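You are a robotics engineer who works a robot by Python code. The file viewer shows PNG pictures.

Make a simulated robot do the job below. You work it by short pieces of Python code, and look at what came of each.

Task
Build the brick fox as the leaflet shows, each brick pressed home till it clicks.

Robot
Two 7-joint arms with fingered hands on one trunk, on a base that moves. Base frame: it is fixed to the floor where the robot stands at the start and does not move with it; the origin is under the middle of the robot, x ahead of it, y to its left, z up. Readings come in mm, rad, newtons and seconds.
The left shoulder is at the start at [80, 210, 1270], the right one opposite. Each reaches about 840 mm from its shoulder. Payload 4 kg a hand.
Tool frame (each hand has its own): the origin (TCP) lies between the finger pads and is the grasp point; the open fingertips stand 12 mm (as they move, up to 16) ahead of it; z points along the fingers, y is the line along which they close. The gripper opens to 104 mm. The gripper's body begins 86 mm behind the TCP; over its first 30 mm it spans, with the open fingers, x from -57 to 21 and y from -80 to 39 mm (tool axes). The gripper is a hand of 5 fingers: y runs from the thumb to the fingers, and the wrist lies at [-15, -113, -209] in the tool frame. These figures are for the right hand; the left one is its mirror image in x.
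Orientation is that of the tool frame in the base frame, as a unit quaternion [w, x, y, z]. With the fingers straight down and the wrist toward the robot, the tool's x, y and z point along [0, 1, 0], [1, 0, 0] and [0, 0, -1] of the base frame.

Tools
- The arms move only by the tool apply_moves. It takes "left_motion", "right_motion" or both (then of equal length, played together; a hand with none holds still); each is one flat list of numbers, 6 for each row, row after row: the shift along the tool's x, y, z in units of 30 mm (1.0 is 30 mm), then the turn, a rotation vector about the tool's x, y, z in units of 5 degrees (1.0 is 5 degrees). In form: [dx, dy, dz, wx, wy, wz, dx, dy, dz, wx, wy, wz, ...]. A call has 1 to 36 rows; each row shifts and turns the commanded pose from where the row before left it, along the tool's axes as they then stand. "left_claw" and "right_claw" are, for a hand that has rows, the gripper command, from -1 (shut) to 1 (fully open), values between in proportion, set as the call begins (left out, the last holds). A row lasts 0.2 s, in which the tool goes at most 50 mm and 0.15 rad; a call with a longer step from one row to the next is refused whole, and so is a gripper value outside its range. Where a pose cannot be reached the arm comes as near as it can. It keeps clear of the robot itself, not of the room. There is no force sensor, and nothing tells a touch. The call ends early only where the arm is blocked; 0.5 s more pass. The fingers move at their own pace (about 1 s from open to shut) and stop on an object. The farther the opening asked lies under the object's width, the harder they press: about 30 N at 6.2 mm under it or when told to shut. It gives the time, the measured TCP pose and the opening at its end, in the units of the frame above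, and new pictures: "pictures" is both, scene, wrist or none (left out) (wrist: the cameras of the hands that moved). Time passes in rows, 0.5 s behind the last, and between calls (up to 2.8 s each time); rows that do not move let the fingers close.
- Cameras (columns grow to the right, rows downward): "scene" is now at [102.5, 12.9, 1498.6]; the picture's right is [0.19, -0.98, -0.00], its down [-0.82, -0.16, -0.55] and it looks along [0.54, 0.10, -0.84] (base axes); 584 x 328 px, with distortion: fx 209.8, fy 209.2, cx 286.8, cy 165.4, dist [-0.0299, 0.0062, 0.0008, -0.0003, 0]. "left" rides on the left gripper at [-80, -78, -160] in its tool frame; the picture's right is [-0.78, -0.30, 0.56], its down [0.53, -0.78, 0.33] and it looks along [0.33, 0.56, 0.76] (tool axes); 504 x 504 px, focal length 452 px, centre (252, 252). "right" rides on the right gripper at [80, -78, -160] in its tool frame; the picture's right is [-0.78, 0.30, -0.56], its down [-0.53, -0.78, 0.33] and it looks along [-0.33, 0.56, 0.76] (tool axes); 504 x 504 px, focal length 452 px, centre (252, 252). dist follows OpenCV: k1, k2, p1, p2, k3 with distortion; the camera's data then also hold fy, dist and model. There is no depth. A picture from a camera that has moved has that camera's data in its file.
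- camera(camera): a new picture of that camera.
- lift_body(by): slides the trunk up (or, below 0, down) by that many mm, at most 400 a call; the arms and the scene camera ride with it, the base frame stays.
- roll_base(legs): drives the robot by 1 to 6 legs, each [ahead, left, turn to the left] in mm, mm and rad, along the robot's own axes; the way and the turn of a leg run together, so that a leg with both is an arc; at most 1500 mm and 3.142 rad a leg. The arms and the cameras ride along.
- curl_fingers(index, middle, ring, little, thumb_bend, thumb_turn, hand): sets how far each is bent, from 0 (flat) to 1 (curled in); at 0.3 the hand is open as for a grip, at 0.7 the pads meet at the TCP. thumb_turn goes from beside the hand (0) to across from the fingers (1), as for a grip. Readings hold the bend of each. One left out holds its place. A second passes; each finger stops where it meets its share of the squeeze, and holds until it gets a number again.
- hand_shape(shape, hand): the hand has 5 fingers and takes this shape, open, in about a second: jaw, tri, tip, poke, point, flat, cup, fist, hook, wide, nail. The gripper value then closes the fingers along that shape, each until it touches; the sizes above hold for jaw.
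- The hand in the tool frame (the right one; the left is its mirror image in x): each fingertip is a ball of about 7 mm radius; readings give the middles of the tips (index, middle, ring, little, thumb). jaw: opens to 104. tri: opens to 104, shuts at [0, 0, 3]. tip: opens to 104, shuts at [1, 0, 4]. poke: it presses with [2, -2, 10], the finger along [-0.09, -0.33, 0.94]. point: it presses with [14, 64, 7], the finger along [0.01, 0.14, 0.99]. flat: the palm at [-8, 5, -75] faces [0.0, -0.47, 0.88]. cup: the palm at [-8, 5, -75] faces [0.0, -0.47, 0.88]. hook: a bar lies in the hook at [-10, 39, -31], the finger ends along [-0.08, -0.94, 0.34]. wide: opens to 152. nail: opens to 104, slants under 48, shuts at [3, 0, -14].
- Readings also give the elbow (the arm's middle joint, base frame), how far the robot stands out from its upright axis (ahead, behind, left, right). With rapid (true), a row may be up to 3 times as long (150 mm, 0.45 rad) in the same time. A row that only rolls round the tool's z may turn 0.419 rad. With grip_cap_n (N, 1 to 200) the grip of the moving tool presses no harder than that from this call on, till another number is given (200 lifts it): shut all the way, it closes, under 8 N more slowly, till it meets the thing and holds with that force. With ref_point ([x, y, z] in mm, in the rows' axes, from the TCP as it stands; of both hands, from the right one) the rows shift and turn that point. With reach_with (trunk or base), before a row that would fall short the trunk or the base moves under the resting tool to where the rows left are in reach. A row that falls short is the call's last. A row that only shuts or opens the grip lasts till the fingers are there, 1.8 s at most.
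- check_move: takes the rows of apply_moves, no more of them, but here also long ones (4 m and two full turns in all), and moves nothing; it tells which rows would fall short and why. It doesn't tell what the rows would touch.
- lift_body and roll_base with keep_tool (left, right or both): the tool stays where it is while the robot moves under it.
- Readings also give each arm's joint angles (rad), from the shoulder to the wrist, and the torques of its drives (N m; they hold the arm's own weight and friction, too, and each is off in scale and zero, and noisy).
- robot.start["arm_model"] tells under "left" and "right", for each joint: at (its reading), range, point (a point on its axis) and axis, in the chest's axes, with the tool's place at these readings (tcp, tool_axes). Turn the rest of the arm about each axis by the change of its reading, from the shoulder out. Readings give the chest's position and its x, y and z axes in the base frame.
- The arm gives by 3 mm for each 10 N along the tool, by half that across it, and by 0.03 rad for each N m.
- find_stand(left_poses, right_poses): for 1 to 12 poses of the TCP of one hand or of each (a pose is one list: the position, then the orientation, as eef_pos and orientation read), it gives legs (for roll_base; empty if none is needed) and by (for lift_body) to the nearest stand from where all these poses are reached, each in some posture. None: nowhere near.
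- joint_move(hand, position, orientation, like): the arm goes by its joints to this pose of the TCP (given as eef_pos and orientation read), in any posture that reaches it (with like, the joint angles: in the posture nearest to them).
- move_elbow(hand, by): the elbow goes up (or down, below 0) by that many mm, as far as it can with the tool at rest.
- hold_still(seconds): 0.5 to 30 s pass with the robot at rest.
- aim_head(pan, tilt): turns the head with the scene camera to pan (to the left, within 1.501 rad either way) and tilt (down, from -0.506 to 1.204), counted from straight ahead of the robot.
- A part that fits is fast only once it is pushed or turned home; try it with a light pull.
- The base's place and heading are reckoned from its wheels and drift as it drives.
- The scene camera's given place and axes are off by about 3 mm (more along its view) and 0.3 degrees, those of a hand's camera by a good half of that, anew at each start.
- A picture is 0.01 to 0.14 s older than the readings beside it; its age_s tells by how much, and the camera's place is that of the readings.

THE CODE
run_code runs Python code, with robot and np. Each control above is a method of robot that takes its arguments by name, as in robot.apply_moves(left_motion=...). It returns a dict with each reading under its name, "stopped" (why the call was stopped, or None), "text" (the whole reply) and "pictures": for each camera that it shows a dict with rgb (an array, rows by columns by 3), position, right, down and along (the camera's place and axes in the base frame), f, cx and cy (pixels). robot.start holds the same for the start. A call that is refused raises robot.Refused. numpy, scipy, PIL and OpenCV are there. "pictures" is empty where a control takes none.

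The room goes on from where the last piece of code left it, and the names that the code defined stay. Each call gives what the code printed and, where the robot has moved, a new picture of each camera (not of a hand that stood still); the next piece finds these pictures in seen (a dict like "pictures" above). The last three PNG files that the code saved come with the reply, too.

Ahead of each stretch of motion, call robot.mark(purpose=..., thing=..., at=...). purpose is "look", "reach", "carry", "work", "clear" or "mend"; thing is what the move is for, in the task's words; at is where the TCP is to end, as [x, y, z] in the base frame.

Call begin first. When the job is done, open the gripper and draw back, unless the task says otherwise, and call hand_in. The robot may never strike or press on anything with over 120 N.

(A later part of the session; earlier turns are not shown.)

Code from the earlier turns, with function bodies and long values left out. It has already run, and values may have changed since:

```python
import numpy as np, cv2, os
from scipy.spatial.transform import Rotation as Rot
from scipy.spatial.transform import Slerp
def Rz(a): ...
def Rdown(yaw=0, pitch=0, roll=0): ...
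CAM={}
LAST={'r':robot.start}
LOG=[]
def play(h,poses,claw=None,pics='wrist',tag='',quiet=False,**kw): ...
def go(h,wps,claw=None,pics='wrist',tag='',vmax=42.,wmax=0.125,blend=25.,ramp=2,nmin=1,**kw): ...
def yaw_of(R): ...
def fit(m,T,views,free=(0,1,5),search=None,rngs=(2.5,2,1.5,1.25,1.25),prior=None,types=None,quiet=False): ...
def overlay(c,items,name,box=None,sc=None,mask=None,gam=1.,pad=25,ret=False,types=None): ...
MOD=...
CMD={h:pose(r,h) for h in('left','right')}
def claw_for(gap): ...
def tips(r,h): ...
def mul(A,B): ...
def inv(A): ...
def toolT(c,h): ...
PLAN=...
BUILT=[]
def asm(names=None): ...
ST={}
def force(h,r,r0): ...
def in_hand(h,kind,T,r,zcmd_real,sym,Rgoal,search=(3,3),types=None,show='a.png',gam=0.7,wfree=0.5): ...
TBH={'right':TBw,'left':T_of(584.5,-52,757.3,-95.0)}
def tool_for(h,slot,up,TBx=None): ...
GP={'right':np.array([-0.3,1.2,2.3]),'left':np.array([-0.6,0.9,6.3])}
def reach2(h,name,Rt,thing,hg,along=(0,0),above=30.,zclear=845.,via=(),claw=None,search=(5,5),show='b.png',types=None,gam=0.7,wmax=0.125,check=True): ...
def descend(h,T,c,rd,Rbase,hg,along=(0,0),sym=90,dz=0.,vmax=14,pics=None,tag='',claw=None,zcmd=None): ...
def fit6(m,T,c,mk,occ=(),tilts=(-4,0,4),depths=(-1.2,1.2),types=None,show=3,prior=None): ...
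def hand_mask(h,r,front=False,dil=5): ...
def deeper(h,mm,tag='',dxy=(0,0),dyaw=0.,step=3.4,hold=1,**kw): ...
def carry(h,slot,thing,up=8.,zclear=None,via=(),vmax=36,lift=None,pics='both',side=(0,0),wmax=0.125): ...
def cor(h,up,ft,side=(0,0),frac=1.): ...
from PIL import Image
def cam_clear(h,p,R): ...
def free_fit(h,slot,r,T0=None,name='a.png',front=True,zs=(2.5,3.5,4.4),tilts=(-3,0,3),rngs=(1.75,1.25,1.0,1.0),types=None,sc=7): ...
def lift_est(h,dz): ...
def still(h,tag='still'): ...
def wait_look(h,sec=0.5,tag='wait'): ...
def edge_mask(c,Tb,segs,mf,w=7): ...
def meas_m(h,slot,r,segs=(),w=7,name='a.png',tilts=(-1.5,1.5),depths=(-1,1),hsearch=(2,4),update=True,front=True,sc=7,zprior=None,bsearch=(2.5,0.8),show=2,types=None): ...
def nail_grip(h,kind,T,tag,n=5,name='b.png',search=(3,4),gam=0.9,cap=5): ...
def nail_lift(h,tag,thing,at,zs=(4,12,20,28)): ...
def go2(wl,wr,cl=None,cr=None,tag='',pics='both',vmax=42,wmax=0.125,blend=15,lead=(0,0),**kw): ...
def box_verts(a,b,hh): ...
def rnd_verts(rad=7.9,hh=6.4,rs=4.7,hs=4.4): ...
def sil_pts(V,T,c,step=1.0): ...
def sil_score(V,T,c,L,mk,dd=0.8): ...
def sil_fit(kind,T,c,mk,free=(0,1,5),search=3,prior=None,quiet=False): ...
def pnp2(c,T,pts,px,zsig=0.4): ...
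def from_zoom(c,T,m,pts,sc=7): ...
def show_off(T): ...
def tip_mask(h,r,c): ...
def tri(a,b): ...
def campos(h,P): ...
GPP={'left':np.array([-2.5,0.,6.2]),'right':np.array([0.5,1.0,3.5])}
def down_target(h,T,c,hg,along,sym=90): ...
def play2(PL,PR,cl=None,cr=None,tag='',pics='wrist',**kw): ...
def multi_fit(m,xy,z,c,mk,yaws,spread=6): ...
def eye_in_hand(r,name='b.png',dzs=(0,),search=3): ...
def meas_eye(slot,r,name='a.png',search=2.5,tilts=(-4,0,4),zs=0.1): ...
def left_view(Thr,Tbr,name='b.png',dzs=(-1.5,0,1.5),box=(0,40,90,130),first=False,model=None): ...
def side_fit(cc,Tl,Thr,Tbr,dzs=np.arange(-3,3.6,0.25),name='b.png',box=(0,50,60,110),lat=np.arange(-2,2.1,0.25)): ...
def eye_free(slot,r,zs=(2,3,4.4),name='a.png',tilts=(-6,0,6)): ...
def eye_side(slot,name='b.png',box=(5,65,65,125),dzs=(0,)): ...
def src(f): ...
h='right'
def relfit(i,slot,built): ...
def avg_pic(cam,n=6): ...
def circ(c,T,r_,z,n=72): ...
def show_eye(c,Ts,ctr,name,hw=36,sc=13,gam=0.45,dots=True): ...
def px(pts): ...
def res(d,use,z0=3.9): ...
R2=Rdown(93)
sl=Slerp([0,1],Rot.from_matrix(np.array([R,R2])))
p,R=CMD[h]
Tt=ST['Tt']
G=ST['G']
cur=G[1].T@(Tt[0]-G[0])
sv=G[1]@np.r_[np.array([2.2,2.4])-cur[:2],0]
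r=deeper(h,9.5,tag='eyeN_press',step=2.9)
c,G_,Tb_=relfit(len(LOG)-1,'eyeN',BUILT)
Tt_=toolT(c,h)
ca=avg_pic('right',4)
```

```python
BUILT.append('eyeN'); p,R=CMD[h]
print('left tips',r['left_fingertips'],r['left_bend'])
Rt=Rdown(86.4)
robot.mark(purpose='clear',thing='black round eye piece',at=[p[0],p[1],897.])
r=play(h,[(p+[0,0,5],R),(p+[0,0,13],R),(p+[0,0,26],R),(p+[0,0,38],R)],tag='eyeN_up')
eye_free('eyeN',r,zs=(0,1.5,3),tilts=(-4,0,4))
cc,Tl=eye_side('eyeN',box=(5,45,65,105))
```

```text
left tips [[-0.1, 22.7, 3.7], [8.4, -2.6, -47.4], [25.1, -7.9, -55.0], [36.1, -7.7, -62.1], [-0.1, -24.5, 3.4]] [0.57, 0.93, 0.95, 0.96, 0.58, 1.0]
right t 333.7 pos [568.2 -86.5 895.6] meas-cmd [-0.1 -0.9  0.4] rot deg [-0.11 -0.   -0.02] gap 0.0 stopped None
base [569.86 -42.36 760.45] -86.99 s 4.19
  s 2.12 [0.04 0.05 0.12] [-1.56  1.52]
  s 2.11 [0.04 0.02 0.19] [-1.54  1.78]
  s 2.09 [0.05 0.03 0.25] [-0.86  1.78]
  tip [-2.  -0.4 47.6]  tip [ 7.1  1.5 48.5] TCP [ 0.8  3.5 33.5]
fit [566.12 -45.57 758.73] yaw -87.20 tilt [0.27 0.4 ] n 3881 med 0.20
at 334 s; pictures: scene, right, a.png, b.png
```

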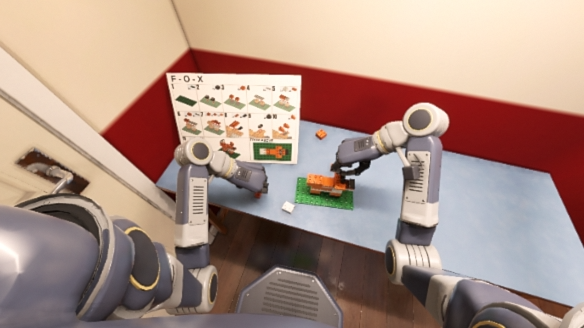

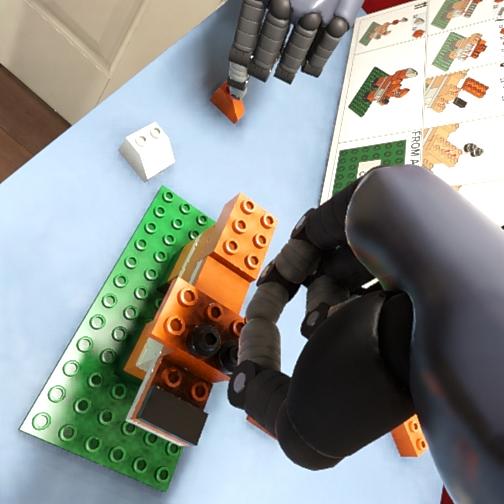

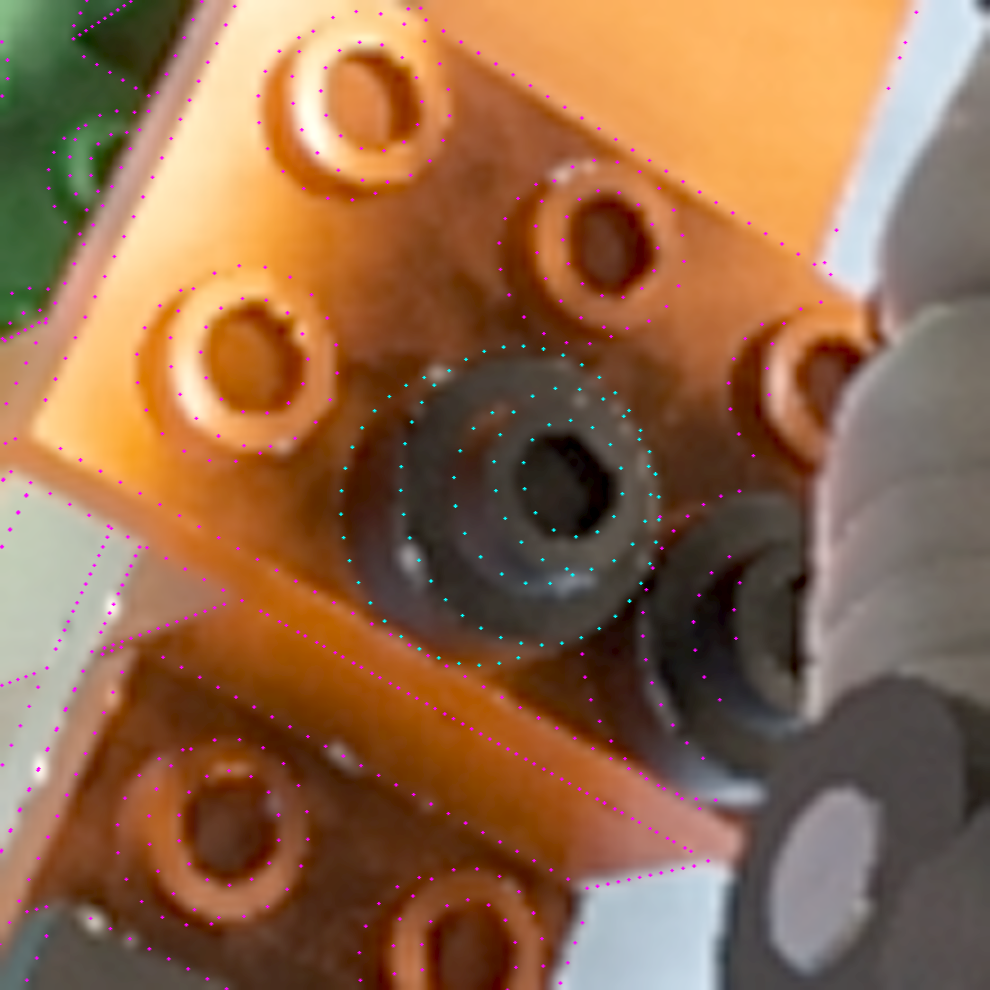

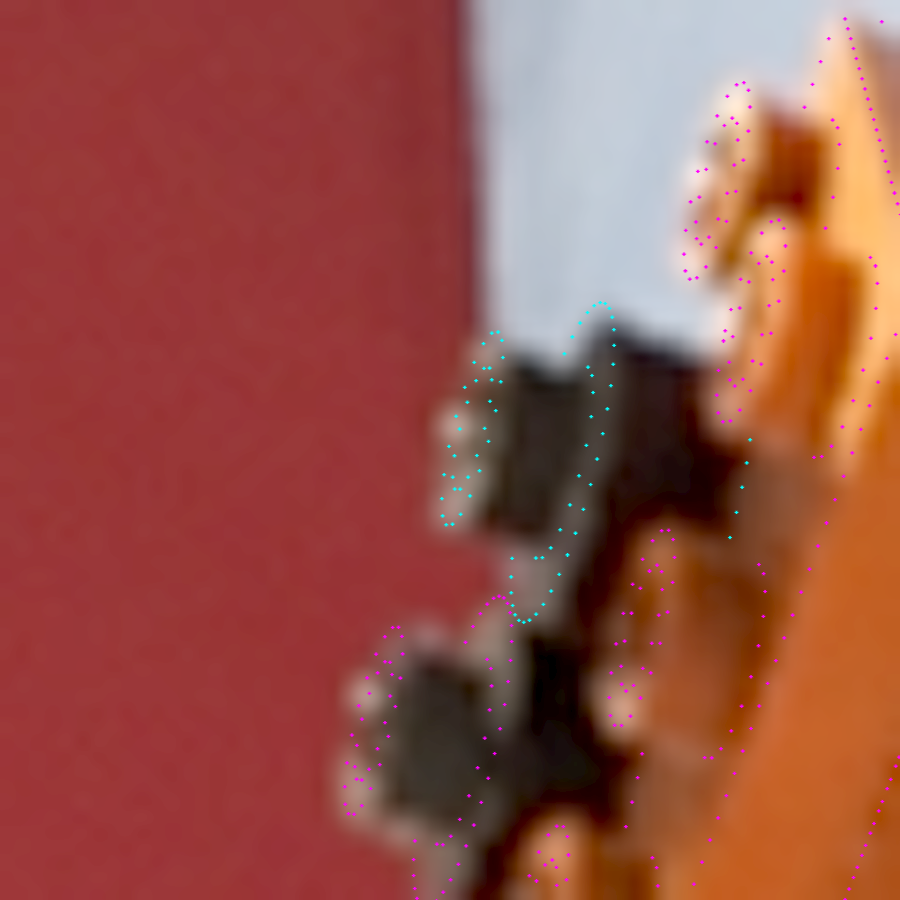

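```python
robot.mark(purpose='reach',thing='orange slope (far ear)',at=[674.5,-69.5,777.])
r=robot.hand_shape(shape='tip',hand='right'); GP['right']=GPP['right'].copy(); print(r['right_fingertips'],r['right_finger_gap'])
p,R=CMD[h]; Rt=Rdown(86.4)
r,c,T=reach2(h,'s1',Rt,'orange slope (far ear)',14,along=(-4,0),above=30,zclear=p[2],via=[((672,-70,p[2]),Rt)],claw=claw_for(34))
tips(r,h); print(T)
```

```text
[[0.1, 58.0, 3.8], [-7.7, -4.4, -48.2], [-24.4, -6.8, -57.4], [-35.6, -8.0, -63.5], [0.3, -55.4, 1.9]] 91.1
right t 336.5 pos [673.7 -69.5 808.4] meas-cmd [-1.2  0.9  0.7] rot deg [ 0.    0.   -0.07] gap 33.4 stopped None
fit [677.66 -62.26 760.2 ] yaw -1.83 tilt [-0.  0.] n 181 med 0.22
tips [[0.1, 24.3, 4.6], [-8.7, -4.2, -46.7], [-25.8, -7.5, -55.1], [-35.5, -8.2, -61.3], [0.0, -25.2, 3.5]] bend [0.56, 0.93, 0.95, 0.96, 0.57, 1.0]
(array([677.66344294, -62.25857265, 760.2       ]), array([[ 0.99949216,  0.03186567,  0.        ],
       [-0.03186567,  0.99949216,  0.        ],
       [ 0.        ,  0.        ,  1.        ]]))
at 337 s; pictures: scene, right, b.png
```

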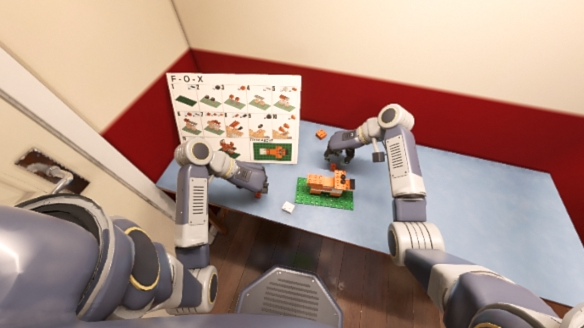

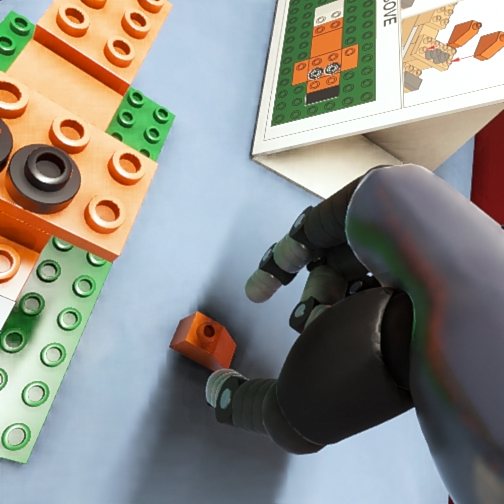

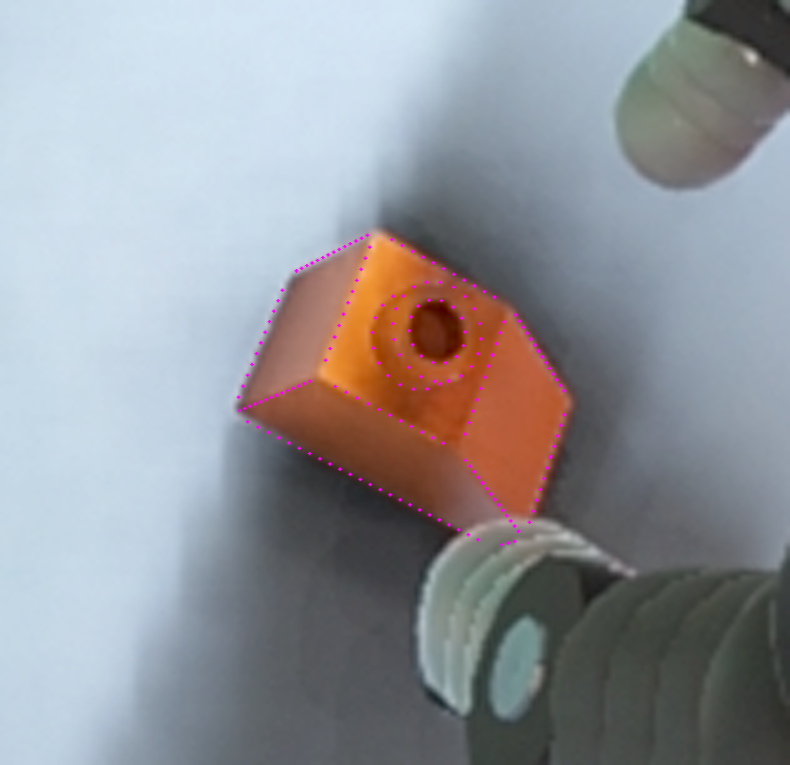

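```python
GPP['right']=np.array([0.2,0.8,3.8]); GP['right']=GPP['right'].copy()
r=descend(h,T,c,r,None,14.5,(-4,0),90,zcmd=778.3,pics='wrist',tag='s1_down')
c=r['pictures'][h]; Tt=toolT(c,h); m=MOD['s12']
T1=fit(m,T,[(c,(),hand_mask(h,r))],search=(3,3)); print('grip point in piece',np.round(T1[1].T@(Tt[0]+Tt[1]@GP[h]-T1[0]),1), 'hand yaw - piece yaw',np.degrees(np.arctan2(Tt[1][1,1],Tt[1][0,1]))-yaw_of(T1[1]))
overlay(c,[(m,T1)],'b.png',pad=45,gam=0.7)
```

```text
to [674.1 -66.9 778.3] turn 1.94
right t 337.8 pos [675.7 -67.  778. ] meas-cmd [ 1.6 -0.1 -0.3] rot deg [-0.11  0.12 -0.18] gap 33.4 stopped None
fit [677.76 -63.83 760.2 ] yaw -2.14 tilt [-0.  0.] n 194 med 0.19
grip point in piece [-2.7 -0.  13. ] hand yaw - piece yaw 90.24394485507075
at 338 s; pictures: scene, right, b.png
```

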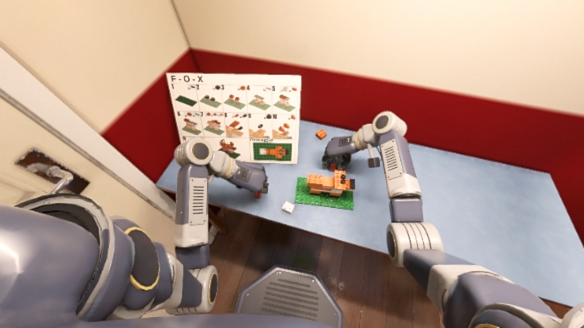

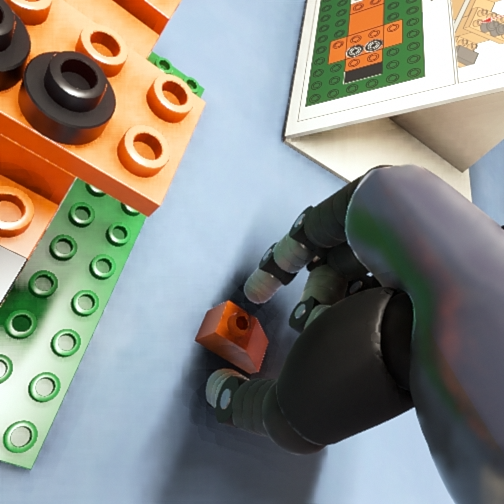

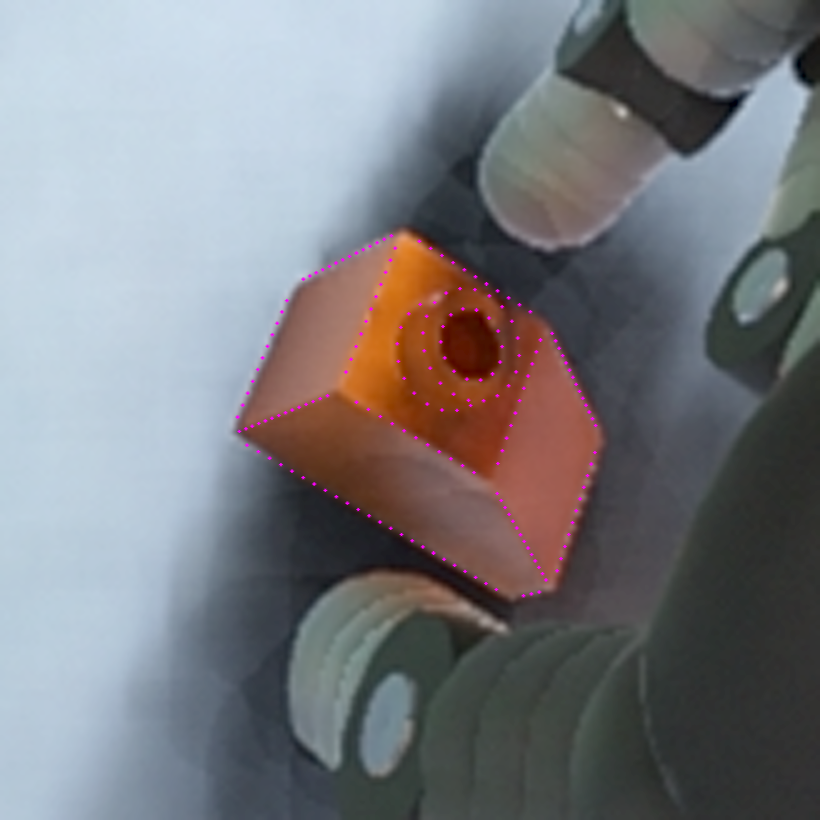

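```python
p,R=CMD[h]
r=play(h,[(p+[-0.6,0,0.6],R)]*3,claw=-1,grip_cap_n=12,tag='s1_grip'); tips(r,h)
c=r['pictures'][h]; Image.fromarray(cv2.resize(c['rgb'],None,fx=2,fy=2,interpolation=cv2.INTER_CUBIC)).save('a.png')
t_,Rc_=CAM['right']; tp=np.array(r[h+'_fingertips'],float); Y=(tp-t_)@Rc_.T; print(Y[:,:2]/Y[:,2:]*451.7+252)
```

```text
right t 339.5 pos [673.3 -67.6 779. ] meas-cmd [-0.2 -0.7  0.1] rot deg [-0.11  0.12 -0.18] gap 10.9 stopped None
tips [[1.5, 11.0, 4.1], [-7.6, -4.0, -52.2], [-24.3, -6.9, -60.1], [-35.5, -8.1, -65.6], [-0.4, -13.6, 3.0]] bend [0.67, 0.96, 0.98, 0.99, 0.65, 1.0]
[[243.22783149 312.26454752]
 [340.82534982 324.89124489]
 [391.39608388 351.59770388]
 [426.79365044 367.76779506]
 [229.94811092 364.38758368]]
at 339 s; pictures: scene, right, a.png
```

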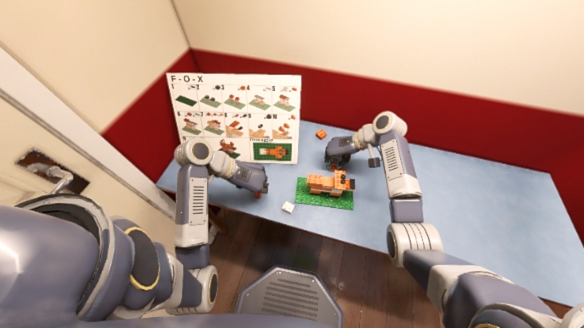

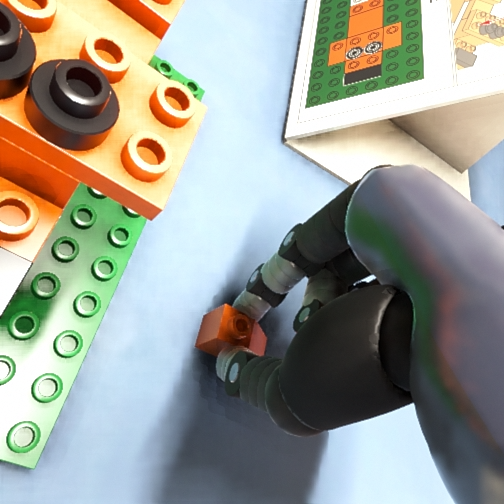

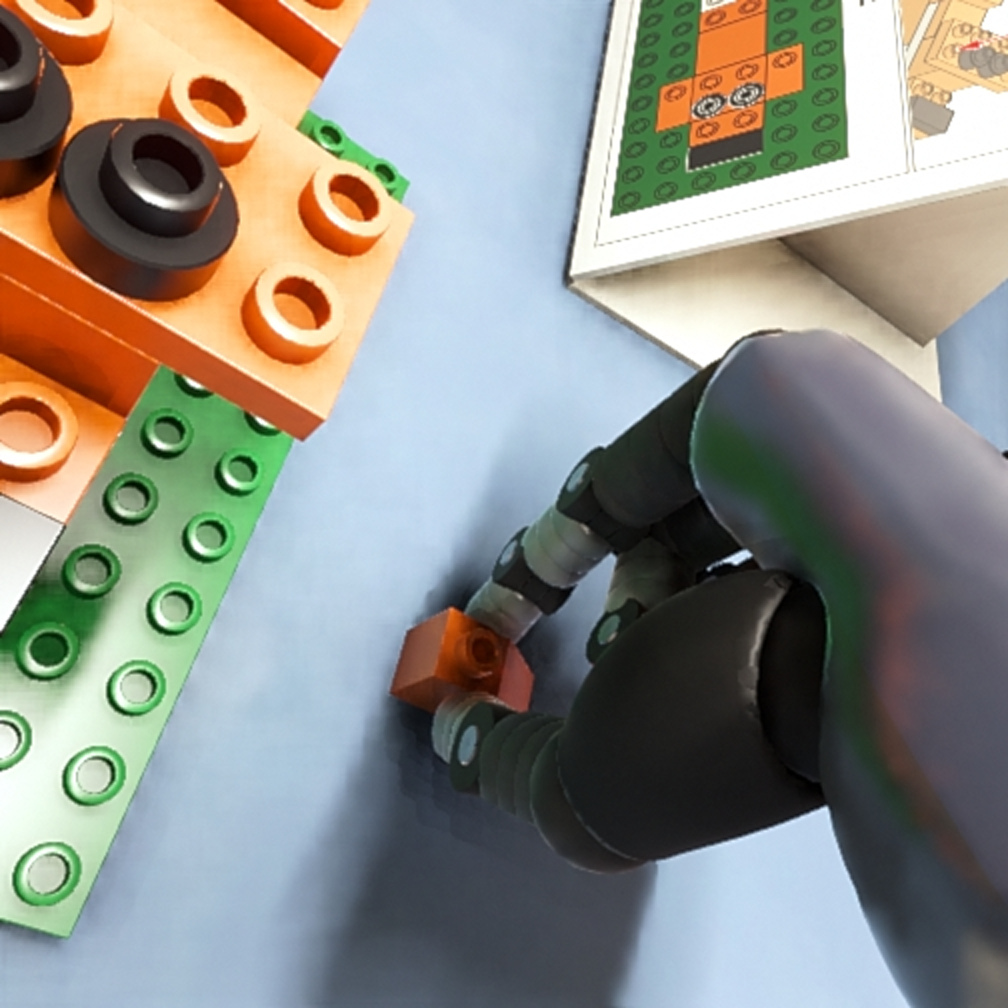

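```python
_hm2=hand_mask
def hand_mask(h,r,front=False,dil=5):
    if r[h+'_shape']!='tip': return _hm2(h,r,front,dil)
    t,Rc=CAM['right']; tp=np.array(r[h+'_fingertips'],float)
    if h=='left': tp[:,0]*=-1
    Y=(tp-t)@Rc.T; uv=Y[:,:2]/Y[:,2:]*451.7+252+([2,-3] if h=='right' else [-6,-1])
    mk=np.zeros((504,504),np.uint8); pt=lambda a:(int(round(a[0])),int(round(a[1])))
    cv2.fillPoly(mk,[np.array([(300,222),(355,185),(368,167),(412,163),(504,222),(504,504),(436,504),(412,410),(335,450),(305,452),(282,440),(270,400),(279,357),(290,340),(290,322),(302,290),(300,275)])],1)
    cv2.line(mk,pt(uv[4]+[0,2]),pt(uv[4]+[6,16]),1,34); cv2.line(mk,pt(uv[4]+[14,14]),(295,398),1,48)
    d=np.array([335,222.])-uv[0]; d/=np.linalg.norm(d)
    cv2.line(mk,pt(uv[0]+d*(26 if front else 0)),pt(uv[0]+d*40),1,32); cv2.line(mk,pt(uv[0]+d*42),(335,222),1,46)
    mk=cv2.dilate(mk,np.ones((dil-2,dil-2),np.uint8))
    return np.ascontiguousarray(mk[:,::-1]) if h=='left' else mk
TBH['right']=(np.array([570.,-47.5,760.5]),Rz(-87.05)); ST['TBright']=TBH['right']
Rg=mul(TBH[h],PLAN['earF'][1])[1]
T2=in_hand(h,'s12',T1,r,779.0,1,Rg)
mf=hand_mask(h,r,True); T3=fit6(MOD['s12'],T2,c,mf,tilts=(-2,2),depths=(0,),prior=(4,4,0.5,6,6,8))
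Tt=toolT(c,h); print('grip point in piece',np.round(T3[1].T@(Tt[0]+Tt[1]@GP[h]-T3[0]),1), 'hand yaw - piece yaw',np.degrees(np.arctan2(Tt[1][1,1],Tt[1][0,1]))-yaw_of(T3[1]))
a=c['rgb'].copy(); a[mf>0]=a[mf>0]//2+[0,80,0]; Image.fromarray(a).save('b.png')
tg=tool_for(h,'earF',8); print(tg[0],np.round(tg[1],3))
```

```text
fit [677.16 -64.32 760.11] yaw 4.06 tilt [-0.  0.] n 150 med 0.24
fit [676.59 -64.95 761.32] yaw 3.86 tilt [-0.  0.] n 150 med 0.19
in hand [-3.21  0.92 18.12] depth by height 18.74 by size 17.53 finger mid y -1.30
  s 3.54 [676.91 -64.84 760.75] yaw 4.17 tilt [-1.47 -0.13]
  s 3.54 [676.89 -64.84 760.76] yaw 4.20 tilt [-1.5  -0.04]
  s 3.53 [676.92 -64.88 760.76] yaw 4.20 tilt [-1.69 -0.14]
grip point in piece [-3.4  0.1 14.3] hand yaw - piece yaw 83.87908234511367
[594.88385448 -75.02870708 889.03478602] [[ 0.052  0.999 -0.001]
 [ 0.999 -0.052  0.003]
 [ 0.003 -0.001 -1.   ]]
at 339 s; pictures: a.png, b.png
```

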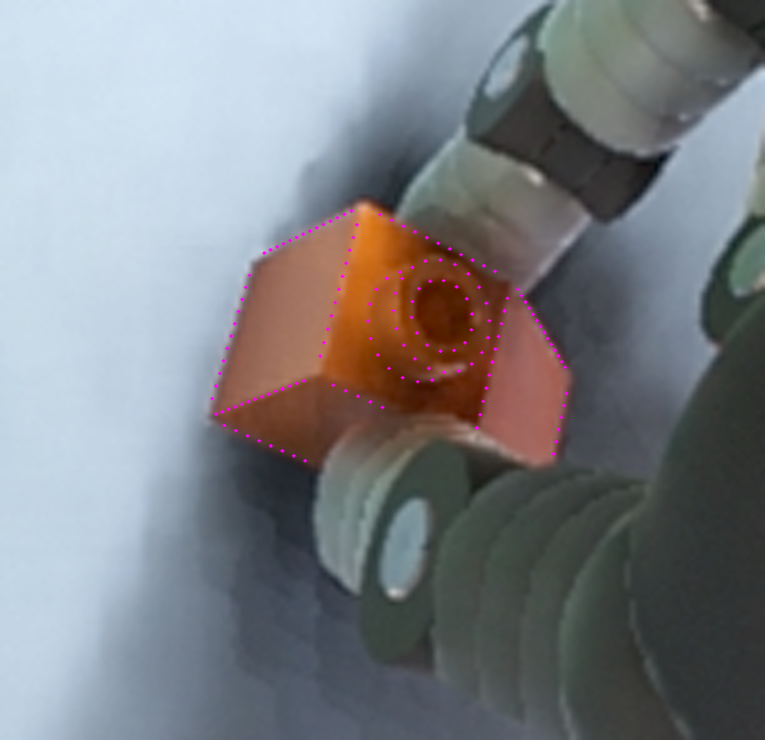

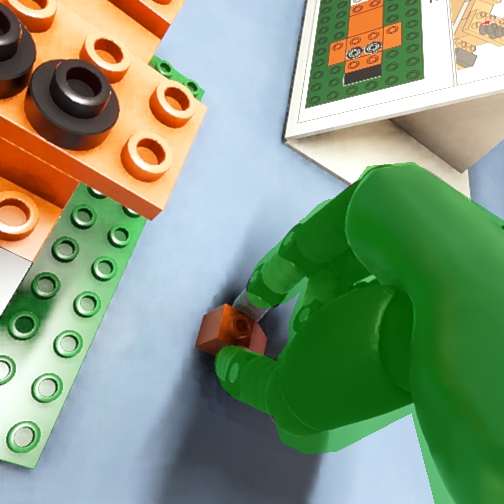

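```python
p,R=CMD[h]; tg=tool_for(h,'earF',9)
Rm=Rdown(62)
r=carry(h,'earF','orange slope (far ear)',up=9,zclear=905,lift=815,via=[((665,-70,890),Rm)])
meas_m(h,'earF',r,bsearch=(5,1.5),hsearch=(2,6),zprior=0.5)
```

```text
right t 343.3 pos [596.6 -76.9 890.2] meas-cmd [ 0.5 -1.1  0.2] rot deg [ 0.29 -0.07 -0.1 ] gap 10.8 stopped None
tips [[1.5, 11.0, 4.1], [-8.2, -3.6, -59.7], [-25.1, -4.1, -65.6], [-36.9, -5.8, -70.4], [1.9, -13.6, 3.0]] bend [0.66, 1.0, 1.0, 1.0, 0.65, 1.0]
base [571.9  -47.39 760.68] -86.92 s 4.30 | in hand [-1.72  0.19 18.16] | off (fox axes: to head, away, up) [-0.83 -0.52  9.9 ] yaw -7.31 tilt [1.43 2.2 ] s 5.13
at 343 s; pictures: scene, right, a.png
```

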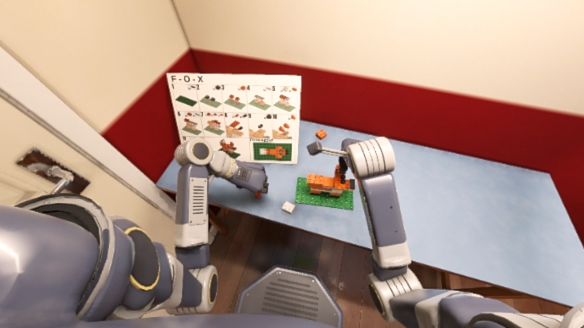

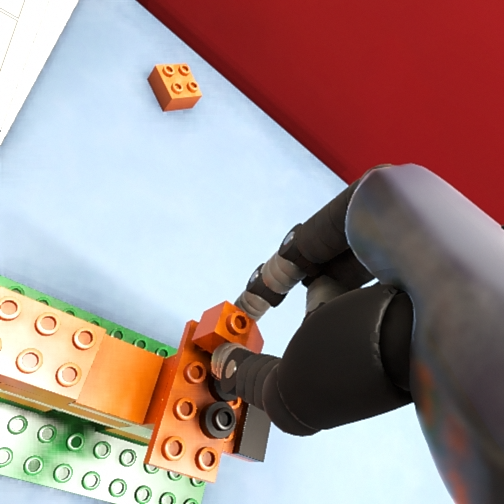

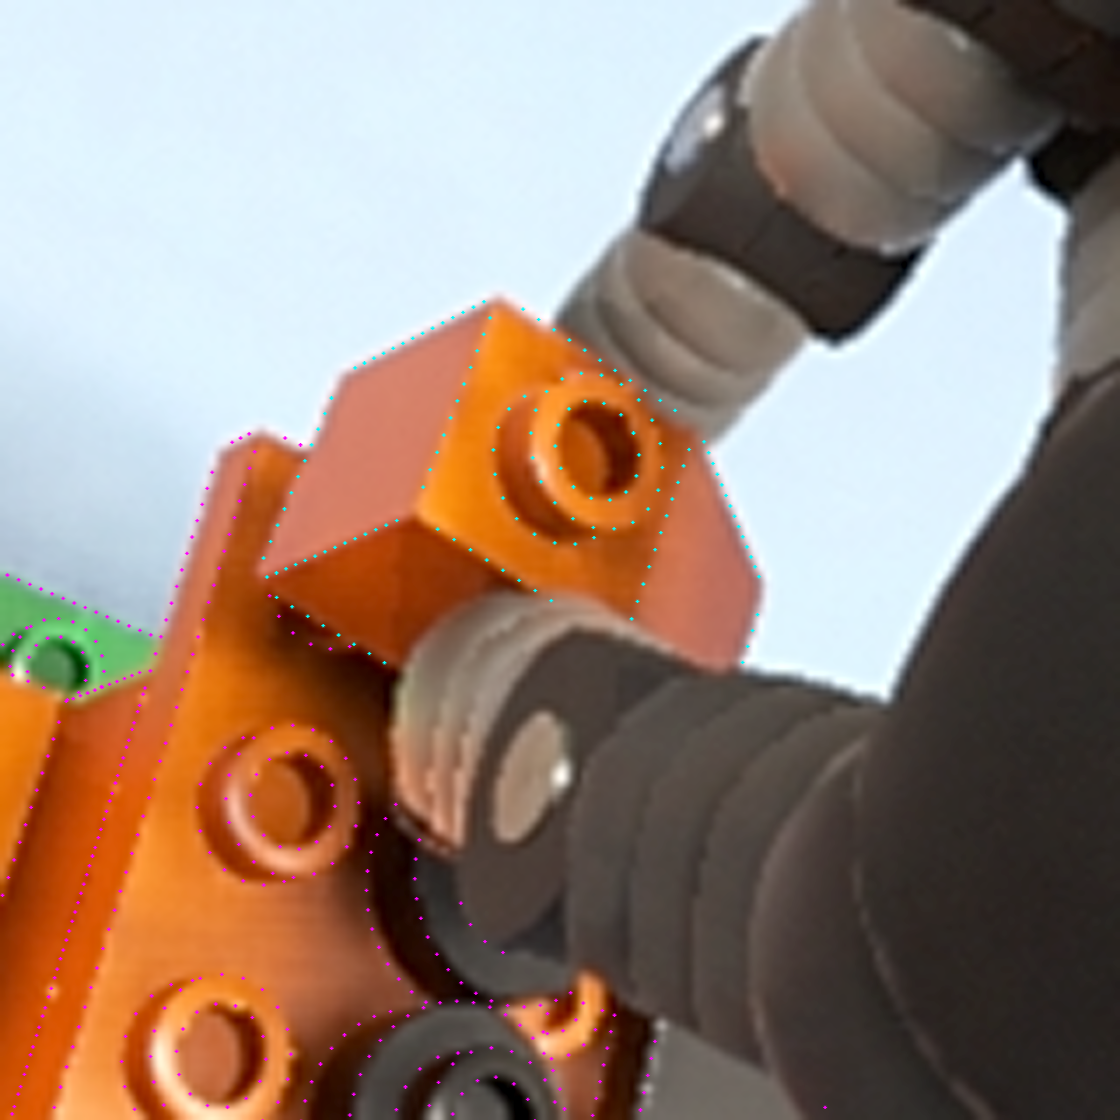

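```python
def side_view(slot,Thr,Tbr,name='b.png',box=(0,45,90,135),dzs=(0,),n=4,gam=0.7,maskx=25):
    cc=avg_pic('left',n); cc['rgb']=np.clip(cc['rgb']+.5,0,255).astype(np.uint8); rr=LOG[-1]['r']; mk=hand_mask('left',rr).copy(); mk[:,:maskx]=1
    A=asm([x for x in BUILT if x!=slot]); m=MOD[PLAN[slot][0]]; rel_=mul(inv(Tbr),Thr); oc=[(m,mul(ST['TBside'],rel_))]
    Tl=fit(A,ST['TBside'],[(cc,oc,mk)],search=(2,0.8),quiet=True)
    Tl=fit(A,Tl,[(cc,oc,mk)],free=range(6),prior=(9,9,9,.4,.4,3),rngs=(3,2.5,2,1.5,1.25)); ST['TBside']=Tl
    c=LAST['r']['pictures'][h]; v=Tbr[1].T@(c['position']-Thr[0]); v/=v[2]
    overlay(cc,[(A,Tl)]+[(m,mul(Tl,(rel_[0]+v*dz,rel_[1]))) for dz in dzs],name,box=box,sc=int(1000/(box[2]-box[0])),gam=gam)
    return cc,Tl
cc,Tl=side_view('earF',ST['Th'],ST['Tb'],box=(0,70,80,150))
```

```text
fit [566.07 -45.54 758.75] yaw -87.18 tilt [0.24 0.46] n 4013 med 0.22
at 343 s; pictures: b.png
```

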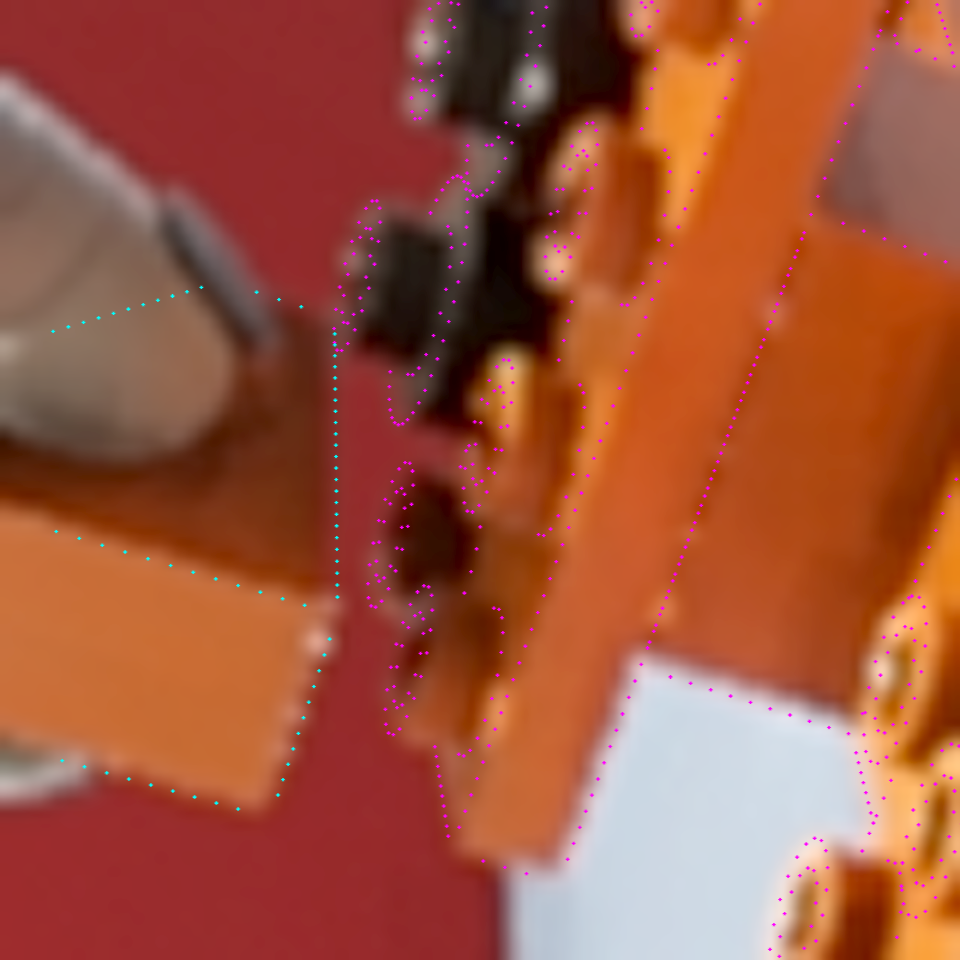

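```python
tg=cor(h,7.0,0.8,side=(0,0.2))
r=go(h,[tg],tag='earF_near',vmax=10,nmin=2); tips(r,h); ST['r0']=r
meas_m(h,'earF',r,hsearch=(1.5,3),zprior=0.5)
cc,Tl=side_view('earF',ST['Th'],ST['Tb'],box=(0,70,80,150))
```

```text
right t 344.0 pos [596.5 -76.5 888.5] meas-cmd [ 0.5 -0.2  1.4] rot deg [ 0.15 -0.16 -0.19] gap 10.8 stopped None
tips [[1.5, 11.0, 4.1], [-8.2, -3.6, -59.7], [-25.1, -4.1, -65.6], [-36.9, -5.8, -70.4], [1.9, -13.6, 3.0]] bend [0.66, 1.0, 1.0, 1.0, 0.65, 1.0]
base [570.94 -47.52 760.44] -86.81 s 4.25 | in hand [-1.72  0.23 18.2 ] | off (fox axes: to head, away, up) [-0.07  0.82  7.83] yaw -0.11 tilt [0.29 0.27] s 4.95
fit [566.11 -45.52 758.72] yaw -87.18 tilt [0.26 0.48] n 3998 med 0.22
at 344 s; pictures: scene, right, a.png, b.png
```

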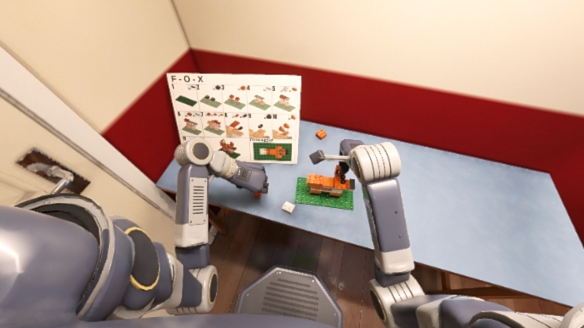

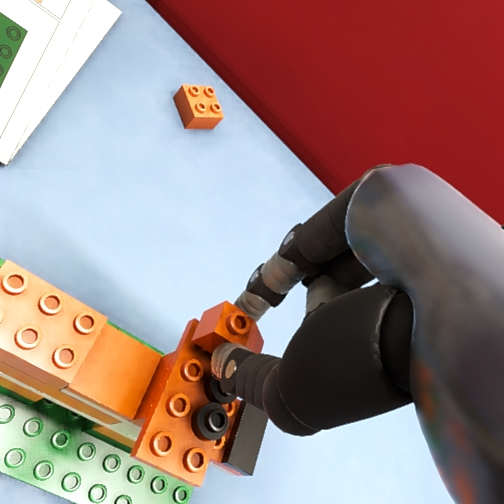

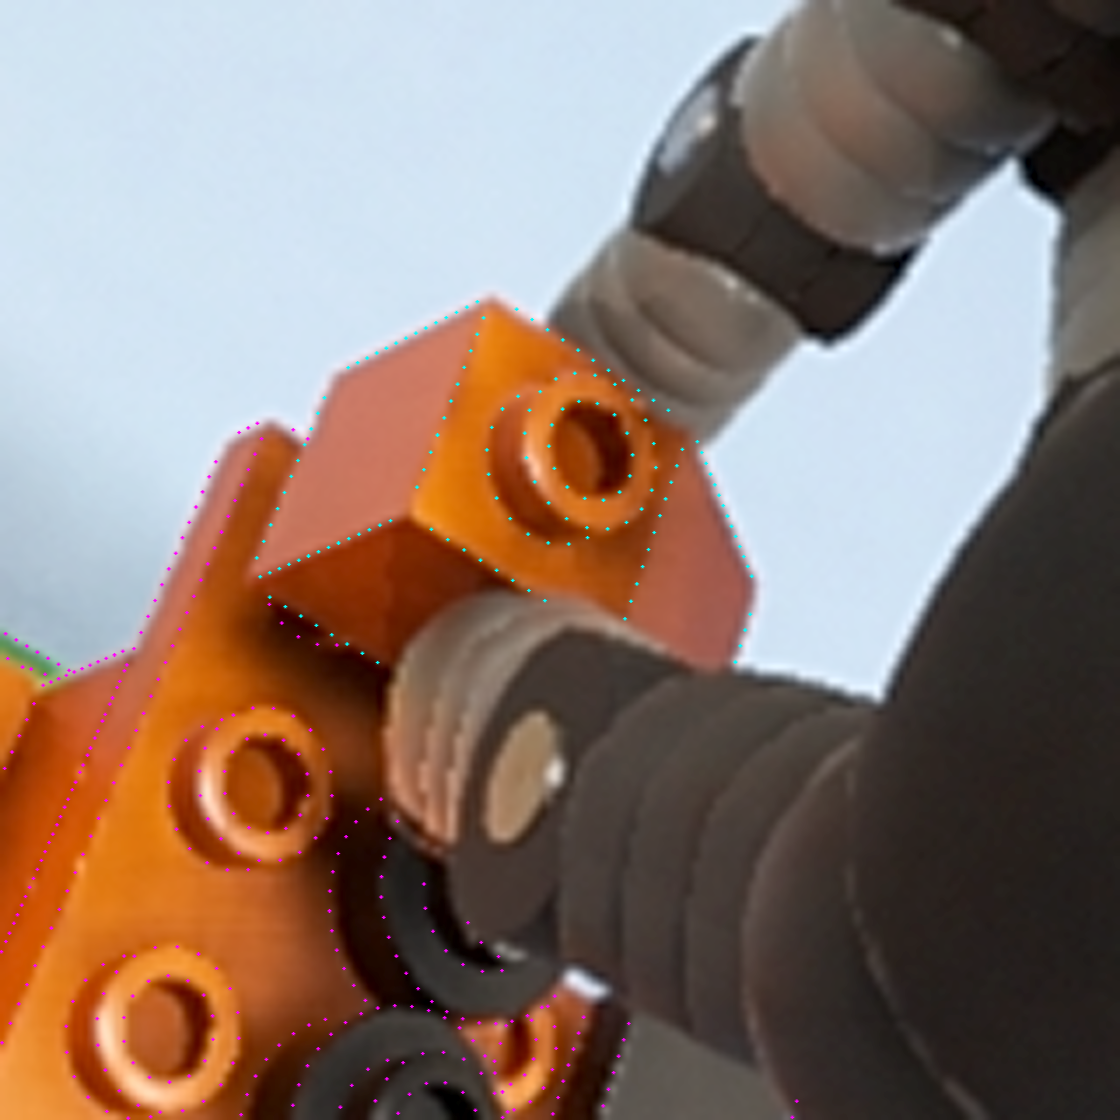

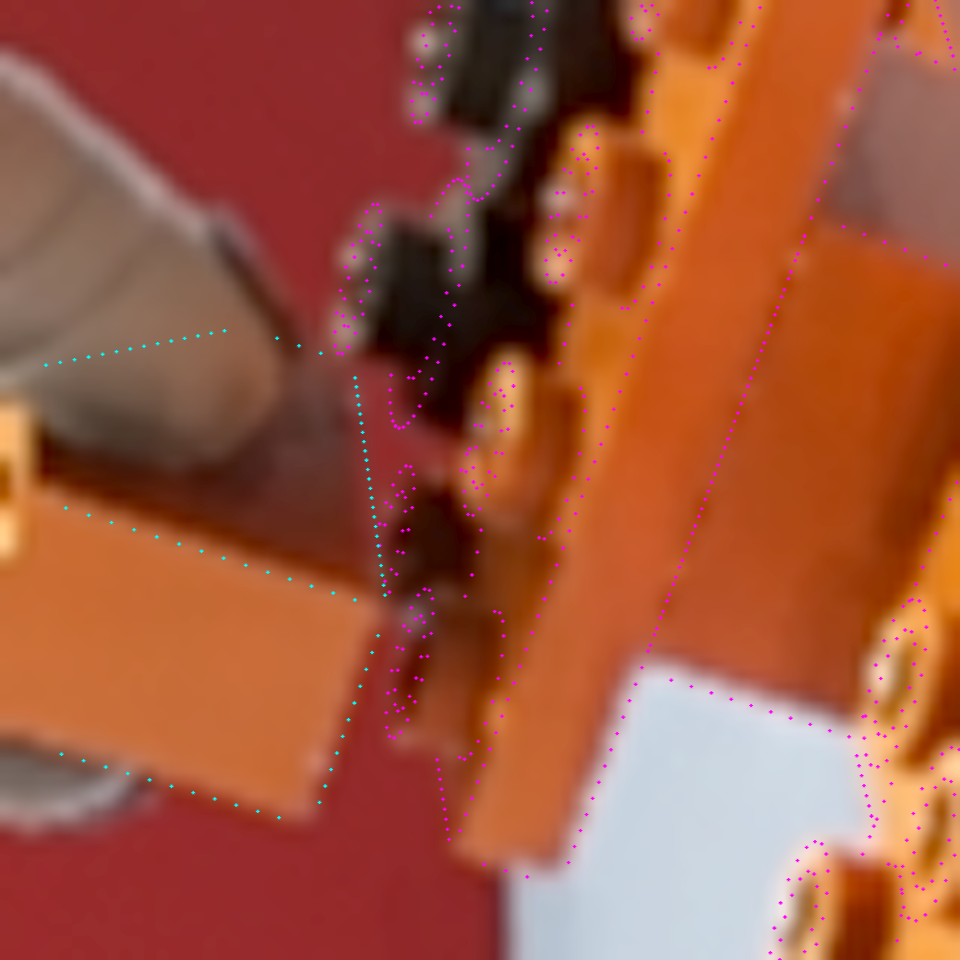

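```python
tg=cor(h,2.0,0.0,side=(0,0.1)); p,R=CMD[h]
poses=[(np.r_[tg[0][:2],p[2]-0.5],tg[1]),(np.r_[tg[0][:2],p[2]-2.5],tg[1]),(np.r_[tg[0][:2],p[2]-4.2],tg[1]),tg]
r=play(h,poses,tag='earF_touch'); tips(r,h); print(force(h,r,ST['r0']))
meas_m(h,'earF',r,hsearch=(1.5,3),zprior=0.5)
cc,Tl=side_view('earF',ST['Th'],ST['Tb'],box=(0,70,80,150))
```

```text
right t 344.9 pos [595.4 -76.8 882.8] meas-cmd [ 0.2 -0.4  1.5] rot deg [ 0.15 -0.15  0.18] gap 10.9 stopped None
tips [[1.5, 11.0, 4.1], [-8.2, -3.6, -59.7], [-25.1, -4.1, -65.6], [-36.9, -5.8, -70.4], [1.9, -13.6, 3.0]] bend [0.66, 1.0, 1.0, 1.0, 0.65, 1.0]
[ 1.2  0.8 -1.9]
base [570.94 -46.55 761.92] -86.80 s 4.21 | in hand [-2.46  0.34 18.22] | off (fox axes: to head, away, up) [0.58 0.49 2.31] yaw -0.54 tilt [-1.1   0.41] s 4.90
fit [565.24 -45.23 758.78] yaw -87.17 tilt [0.27 0.51] n 3950 med 0.22
at 345 s; pictures: scene, right, a.png, b.png
```

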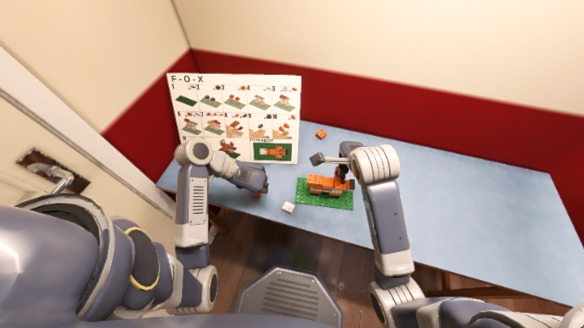

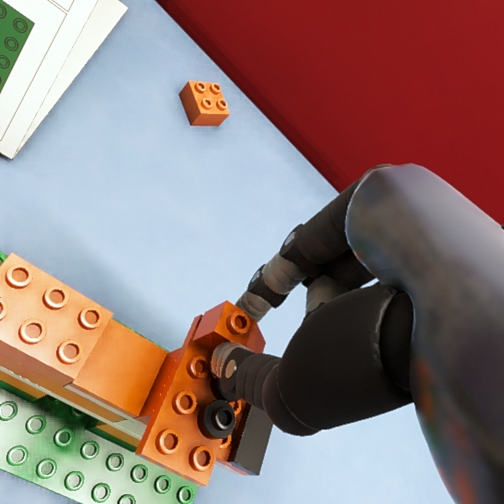

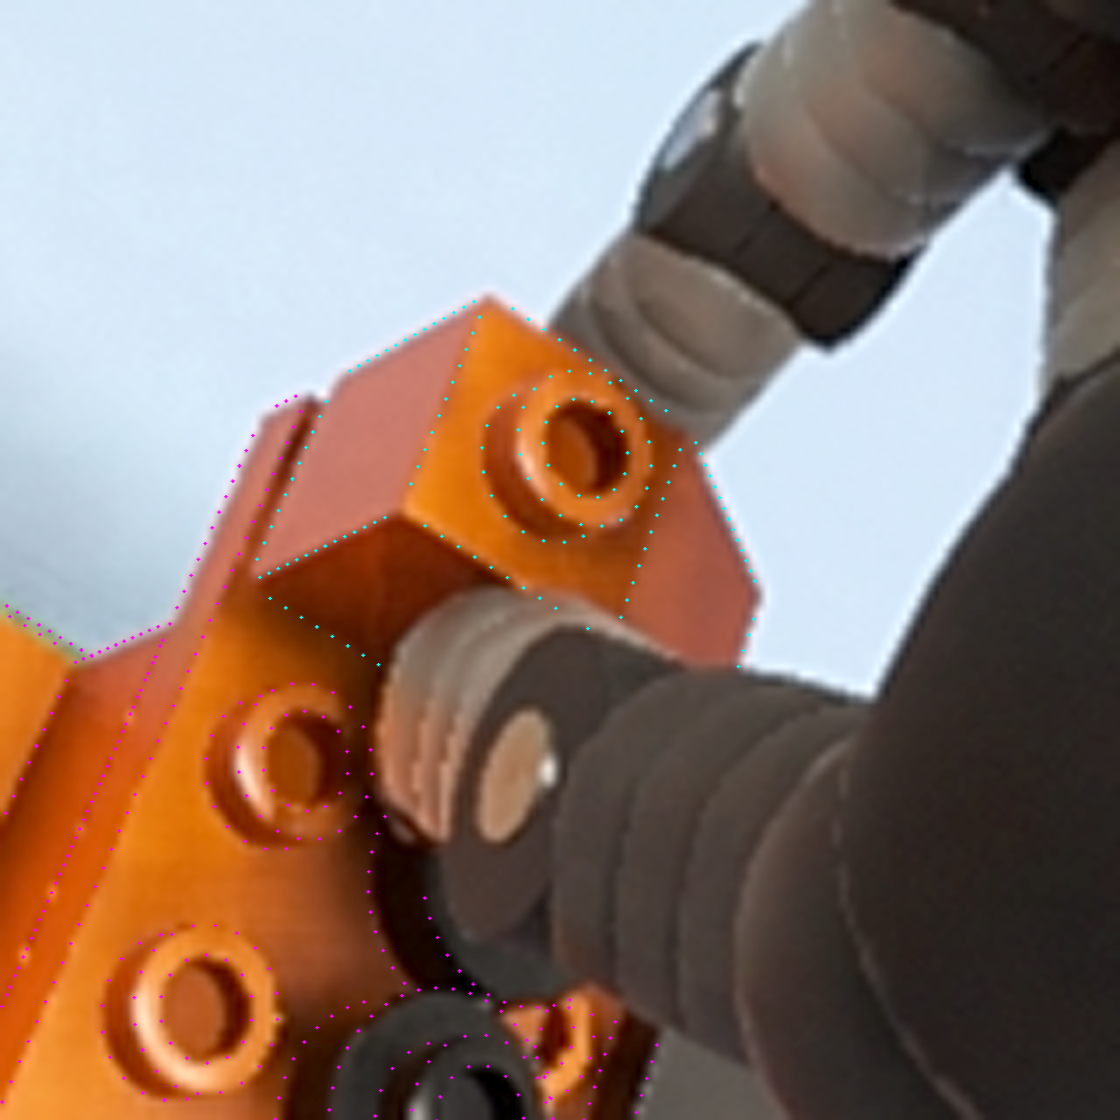

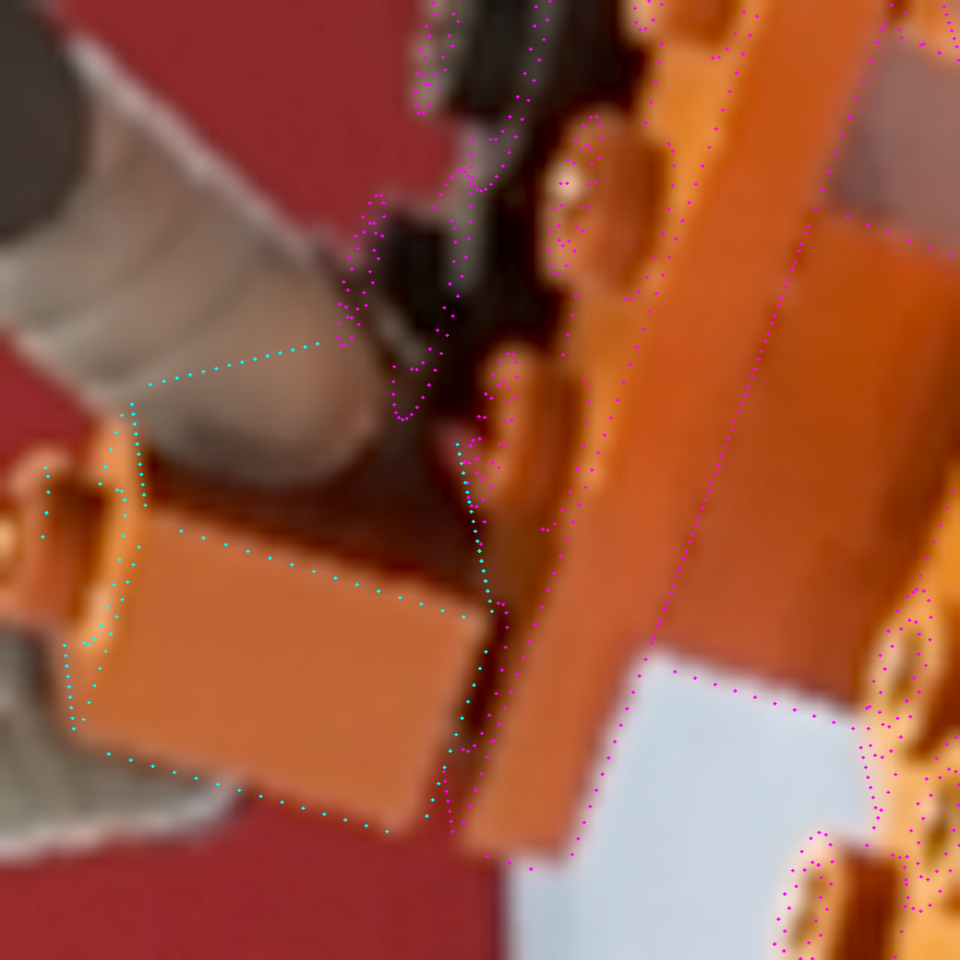

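```python
robot.mark(purpose='work',thing='orange slope (far ear)',at=(CMD[h][0]+[0,0,-1]).tolist())
r=deeper(h,10,tag='earF_press',step=3)
meas_m(h,'earF',r,hsearch=(1.5,3),depths=(-1,1,2.5))
cc,Tl=side_view('earF',ST['G'],ST['Tb'],box=(0,70,80,150))
```

```text
right t 346.0 pos [595.1 -76.7 880.6] meas-cmd [-0.1 -0.3  9.3] rot deg [ 0.25 -0.72  0.18] gap 11.1 stopped None
tips [[1.5, 10.7, 3.6], [-8.2, -3.6, -59.7], [-25.1, -4.1, -65.6], [-36.9, -5.8, -70.4], [1.1, -15.1, 3.4]] bend [0.67, 1.0, 1.0, 1.0, 0.65, 1.0]
F [  2.7  -0.2 -17.4]
base [571.84 -47.15 761.77] -86.91 s 4.23 | in hand [-4.32  0.54 18.  ] | off (fox axes: to head, away, up) [ 0.92  0.85 -0.06] yaw -0.73 tilt [-3.64 -1.45] s 5.02
fit [565.82 -45.7  757.12] yaw -87.11 tilt [0.26 0.6 ] n 3928 med 0.22
at 346 s; pictures: scene, a.png, b.png
```

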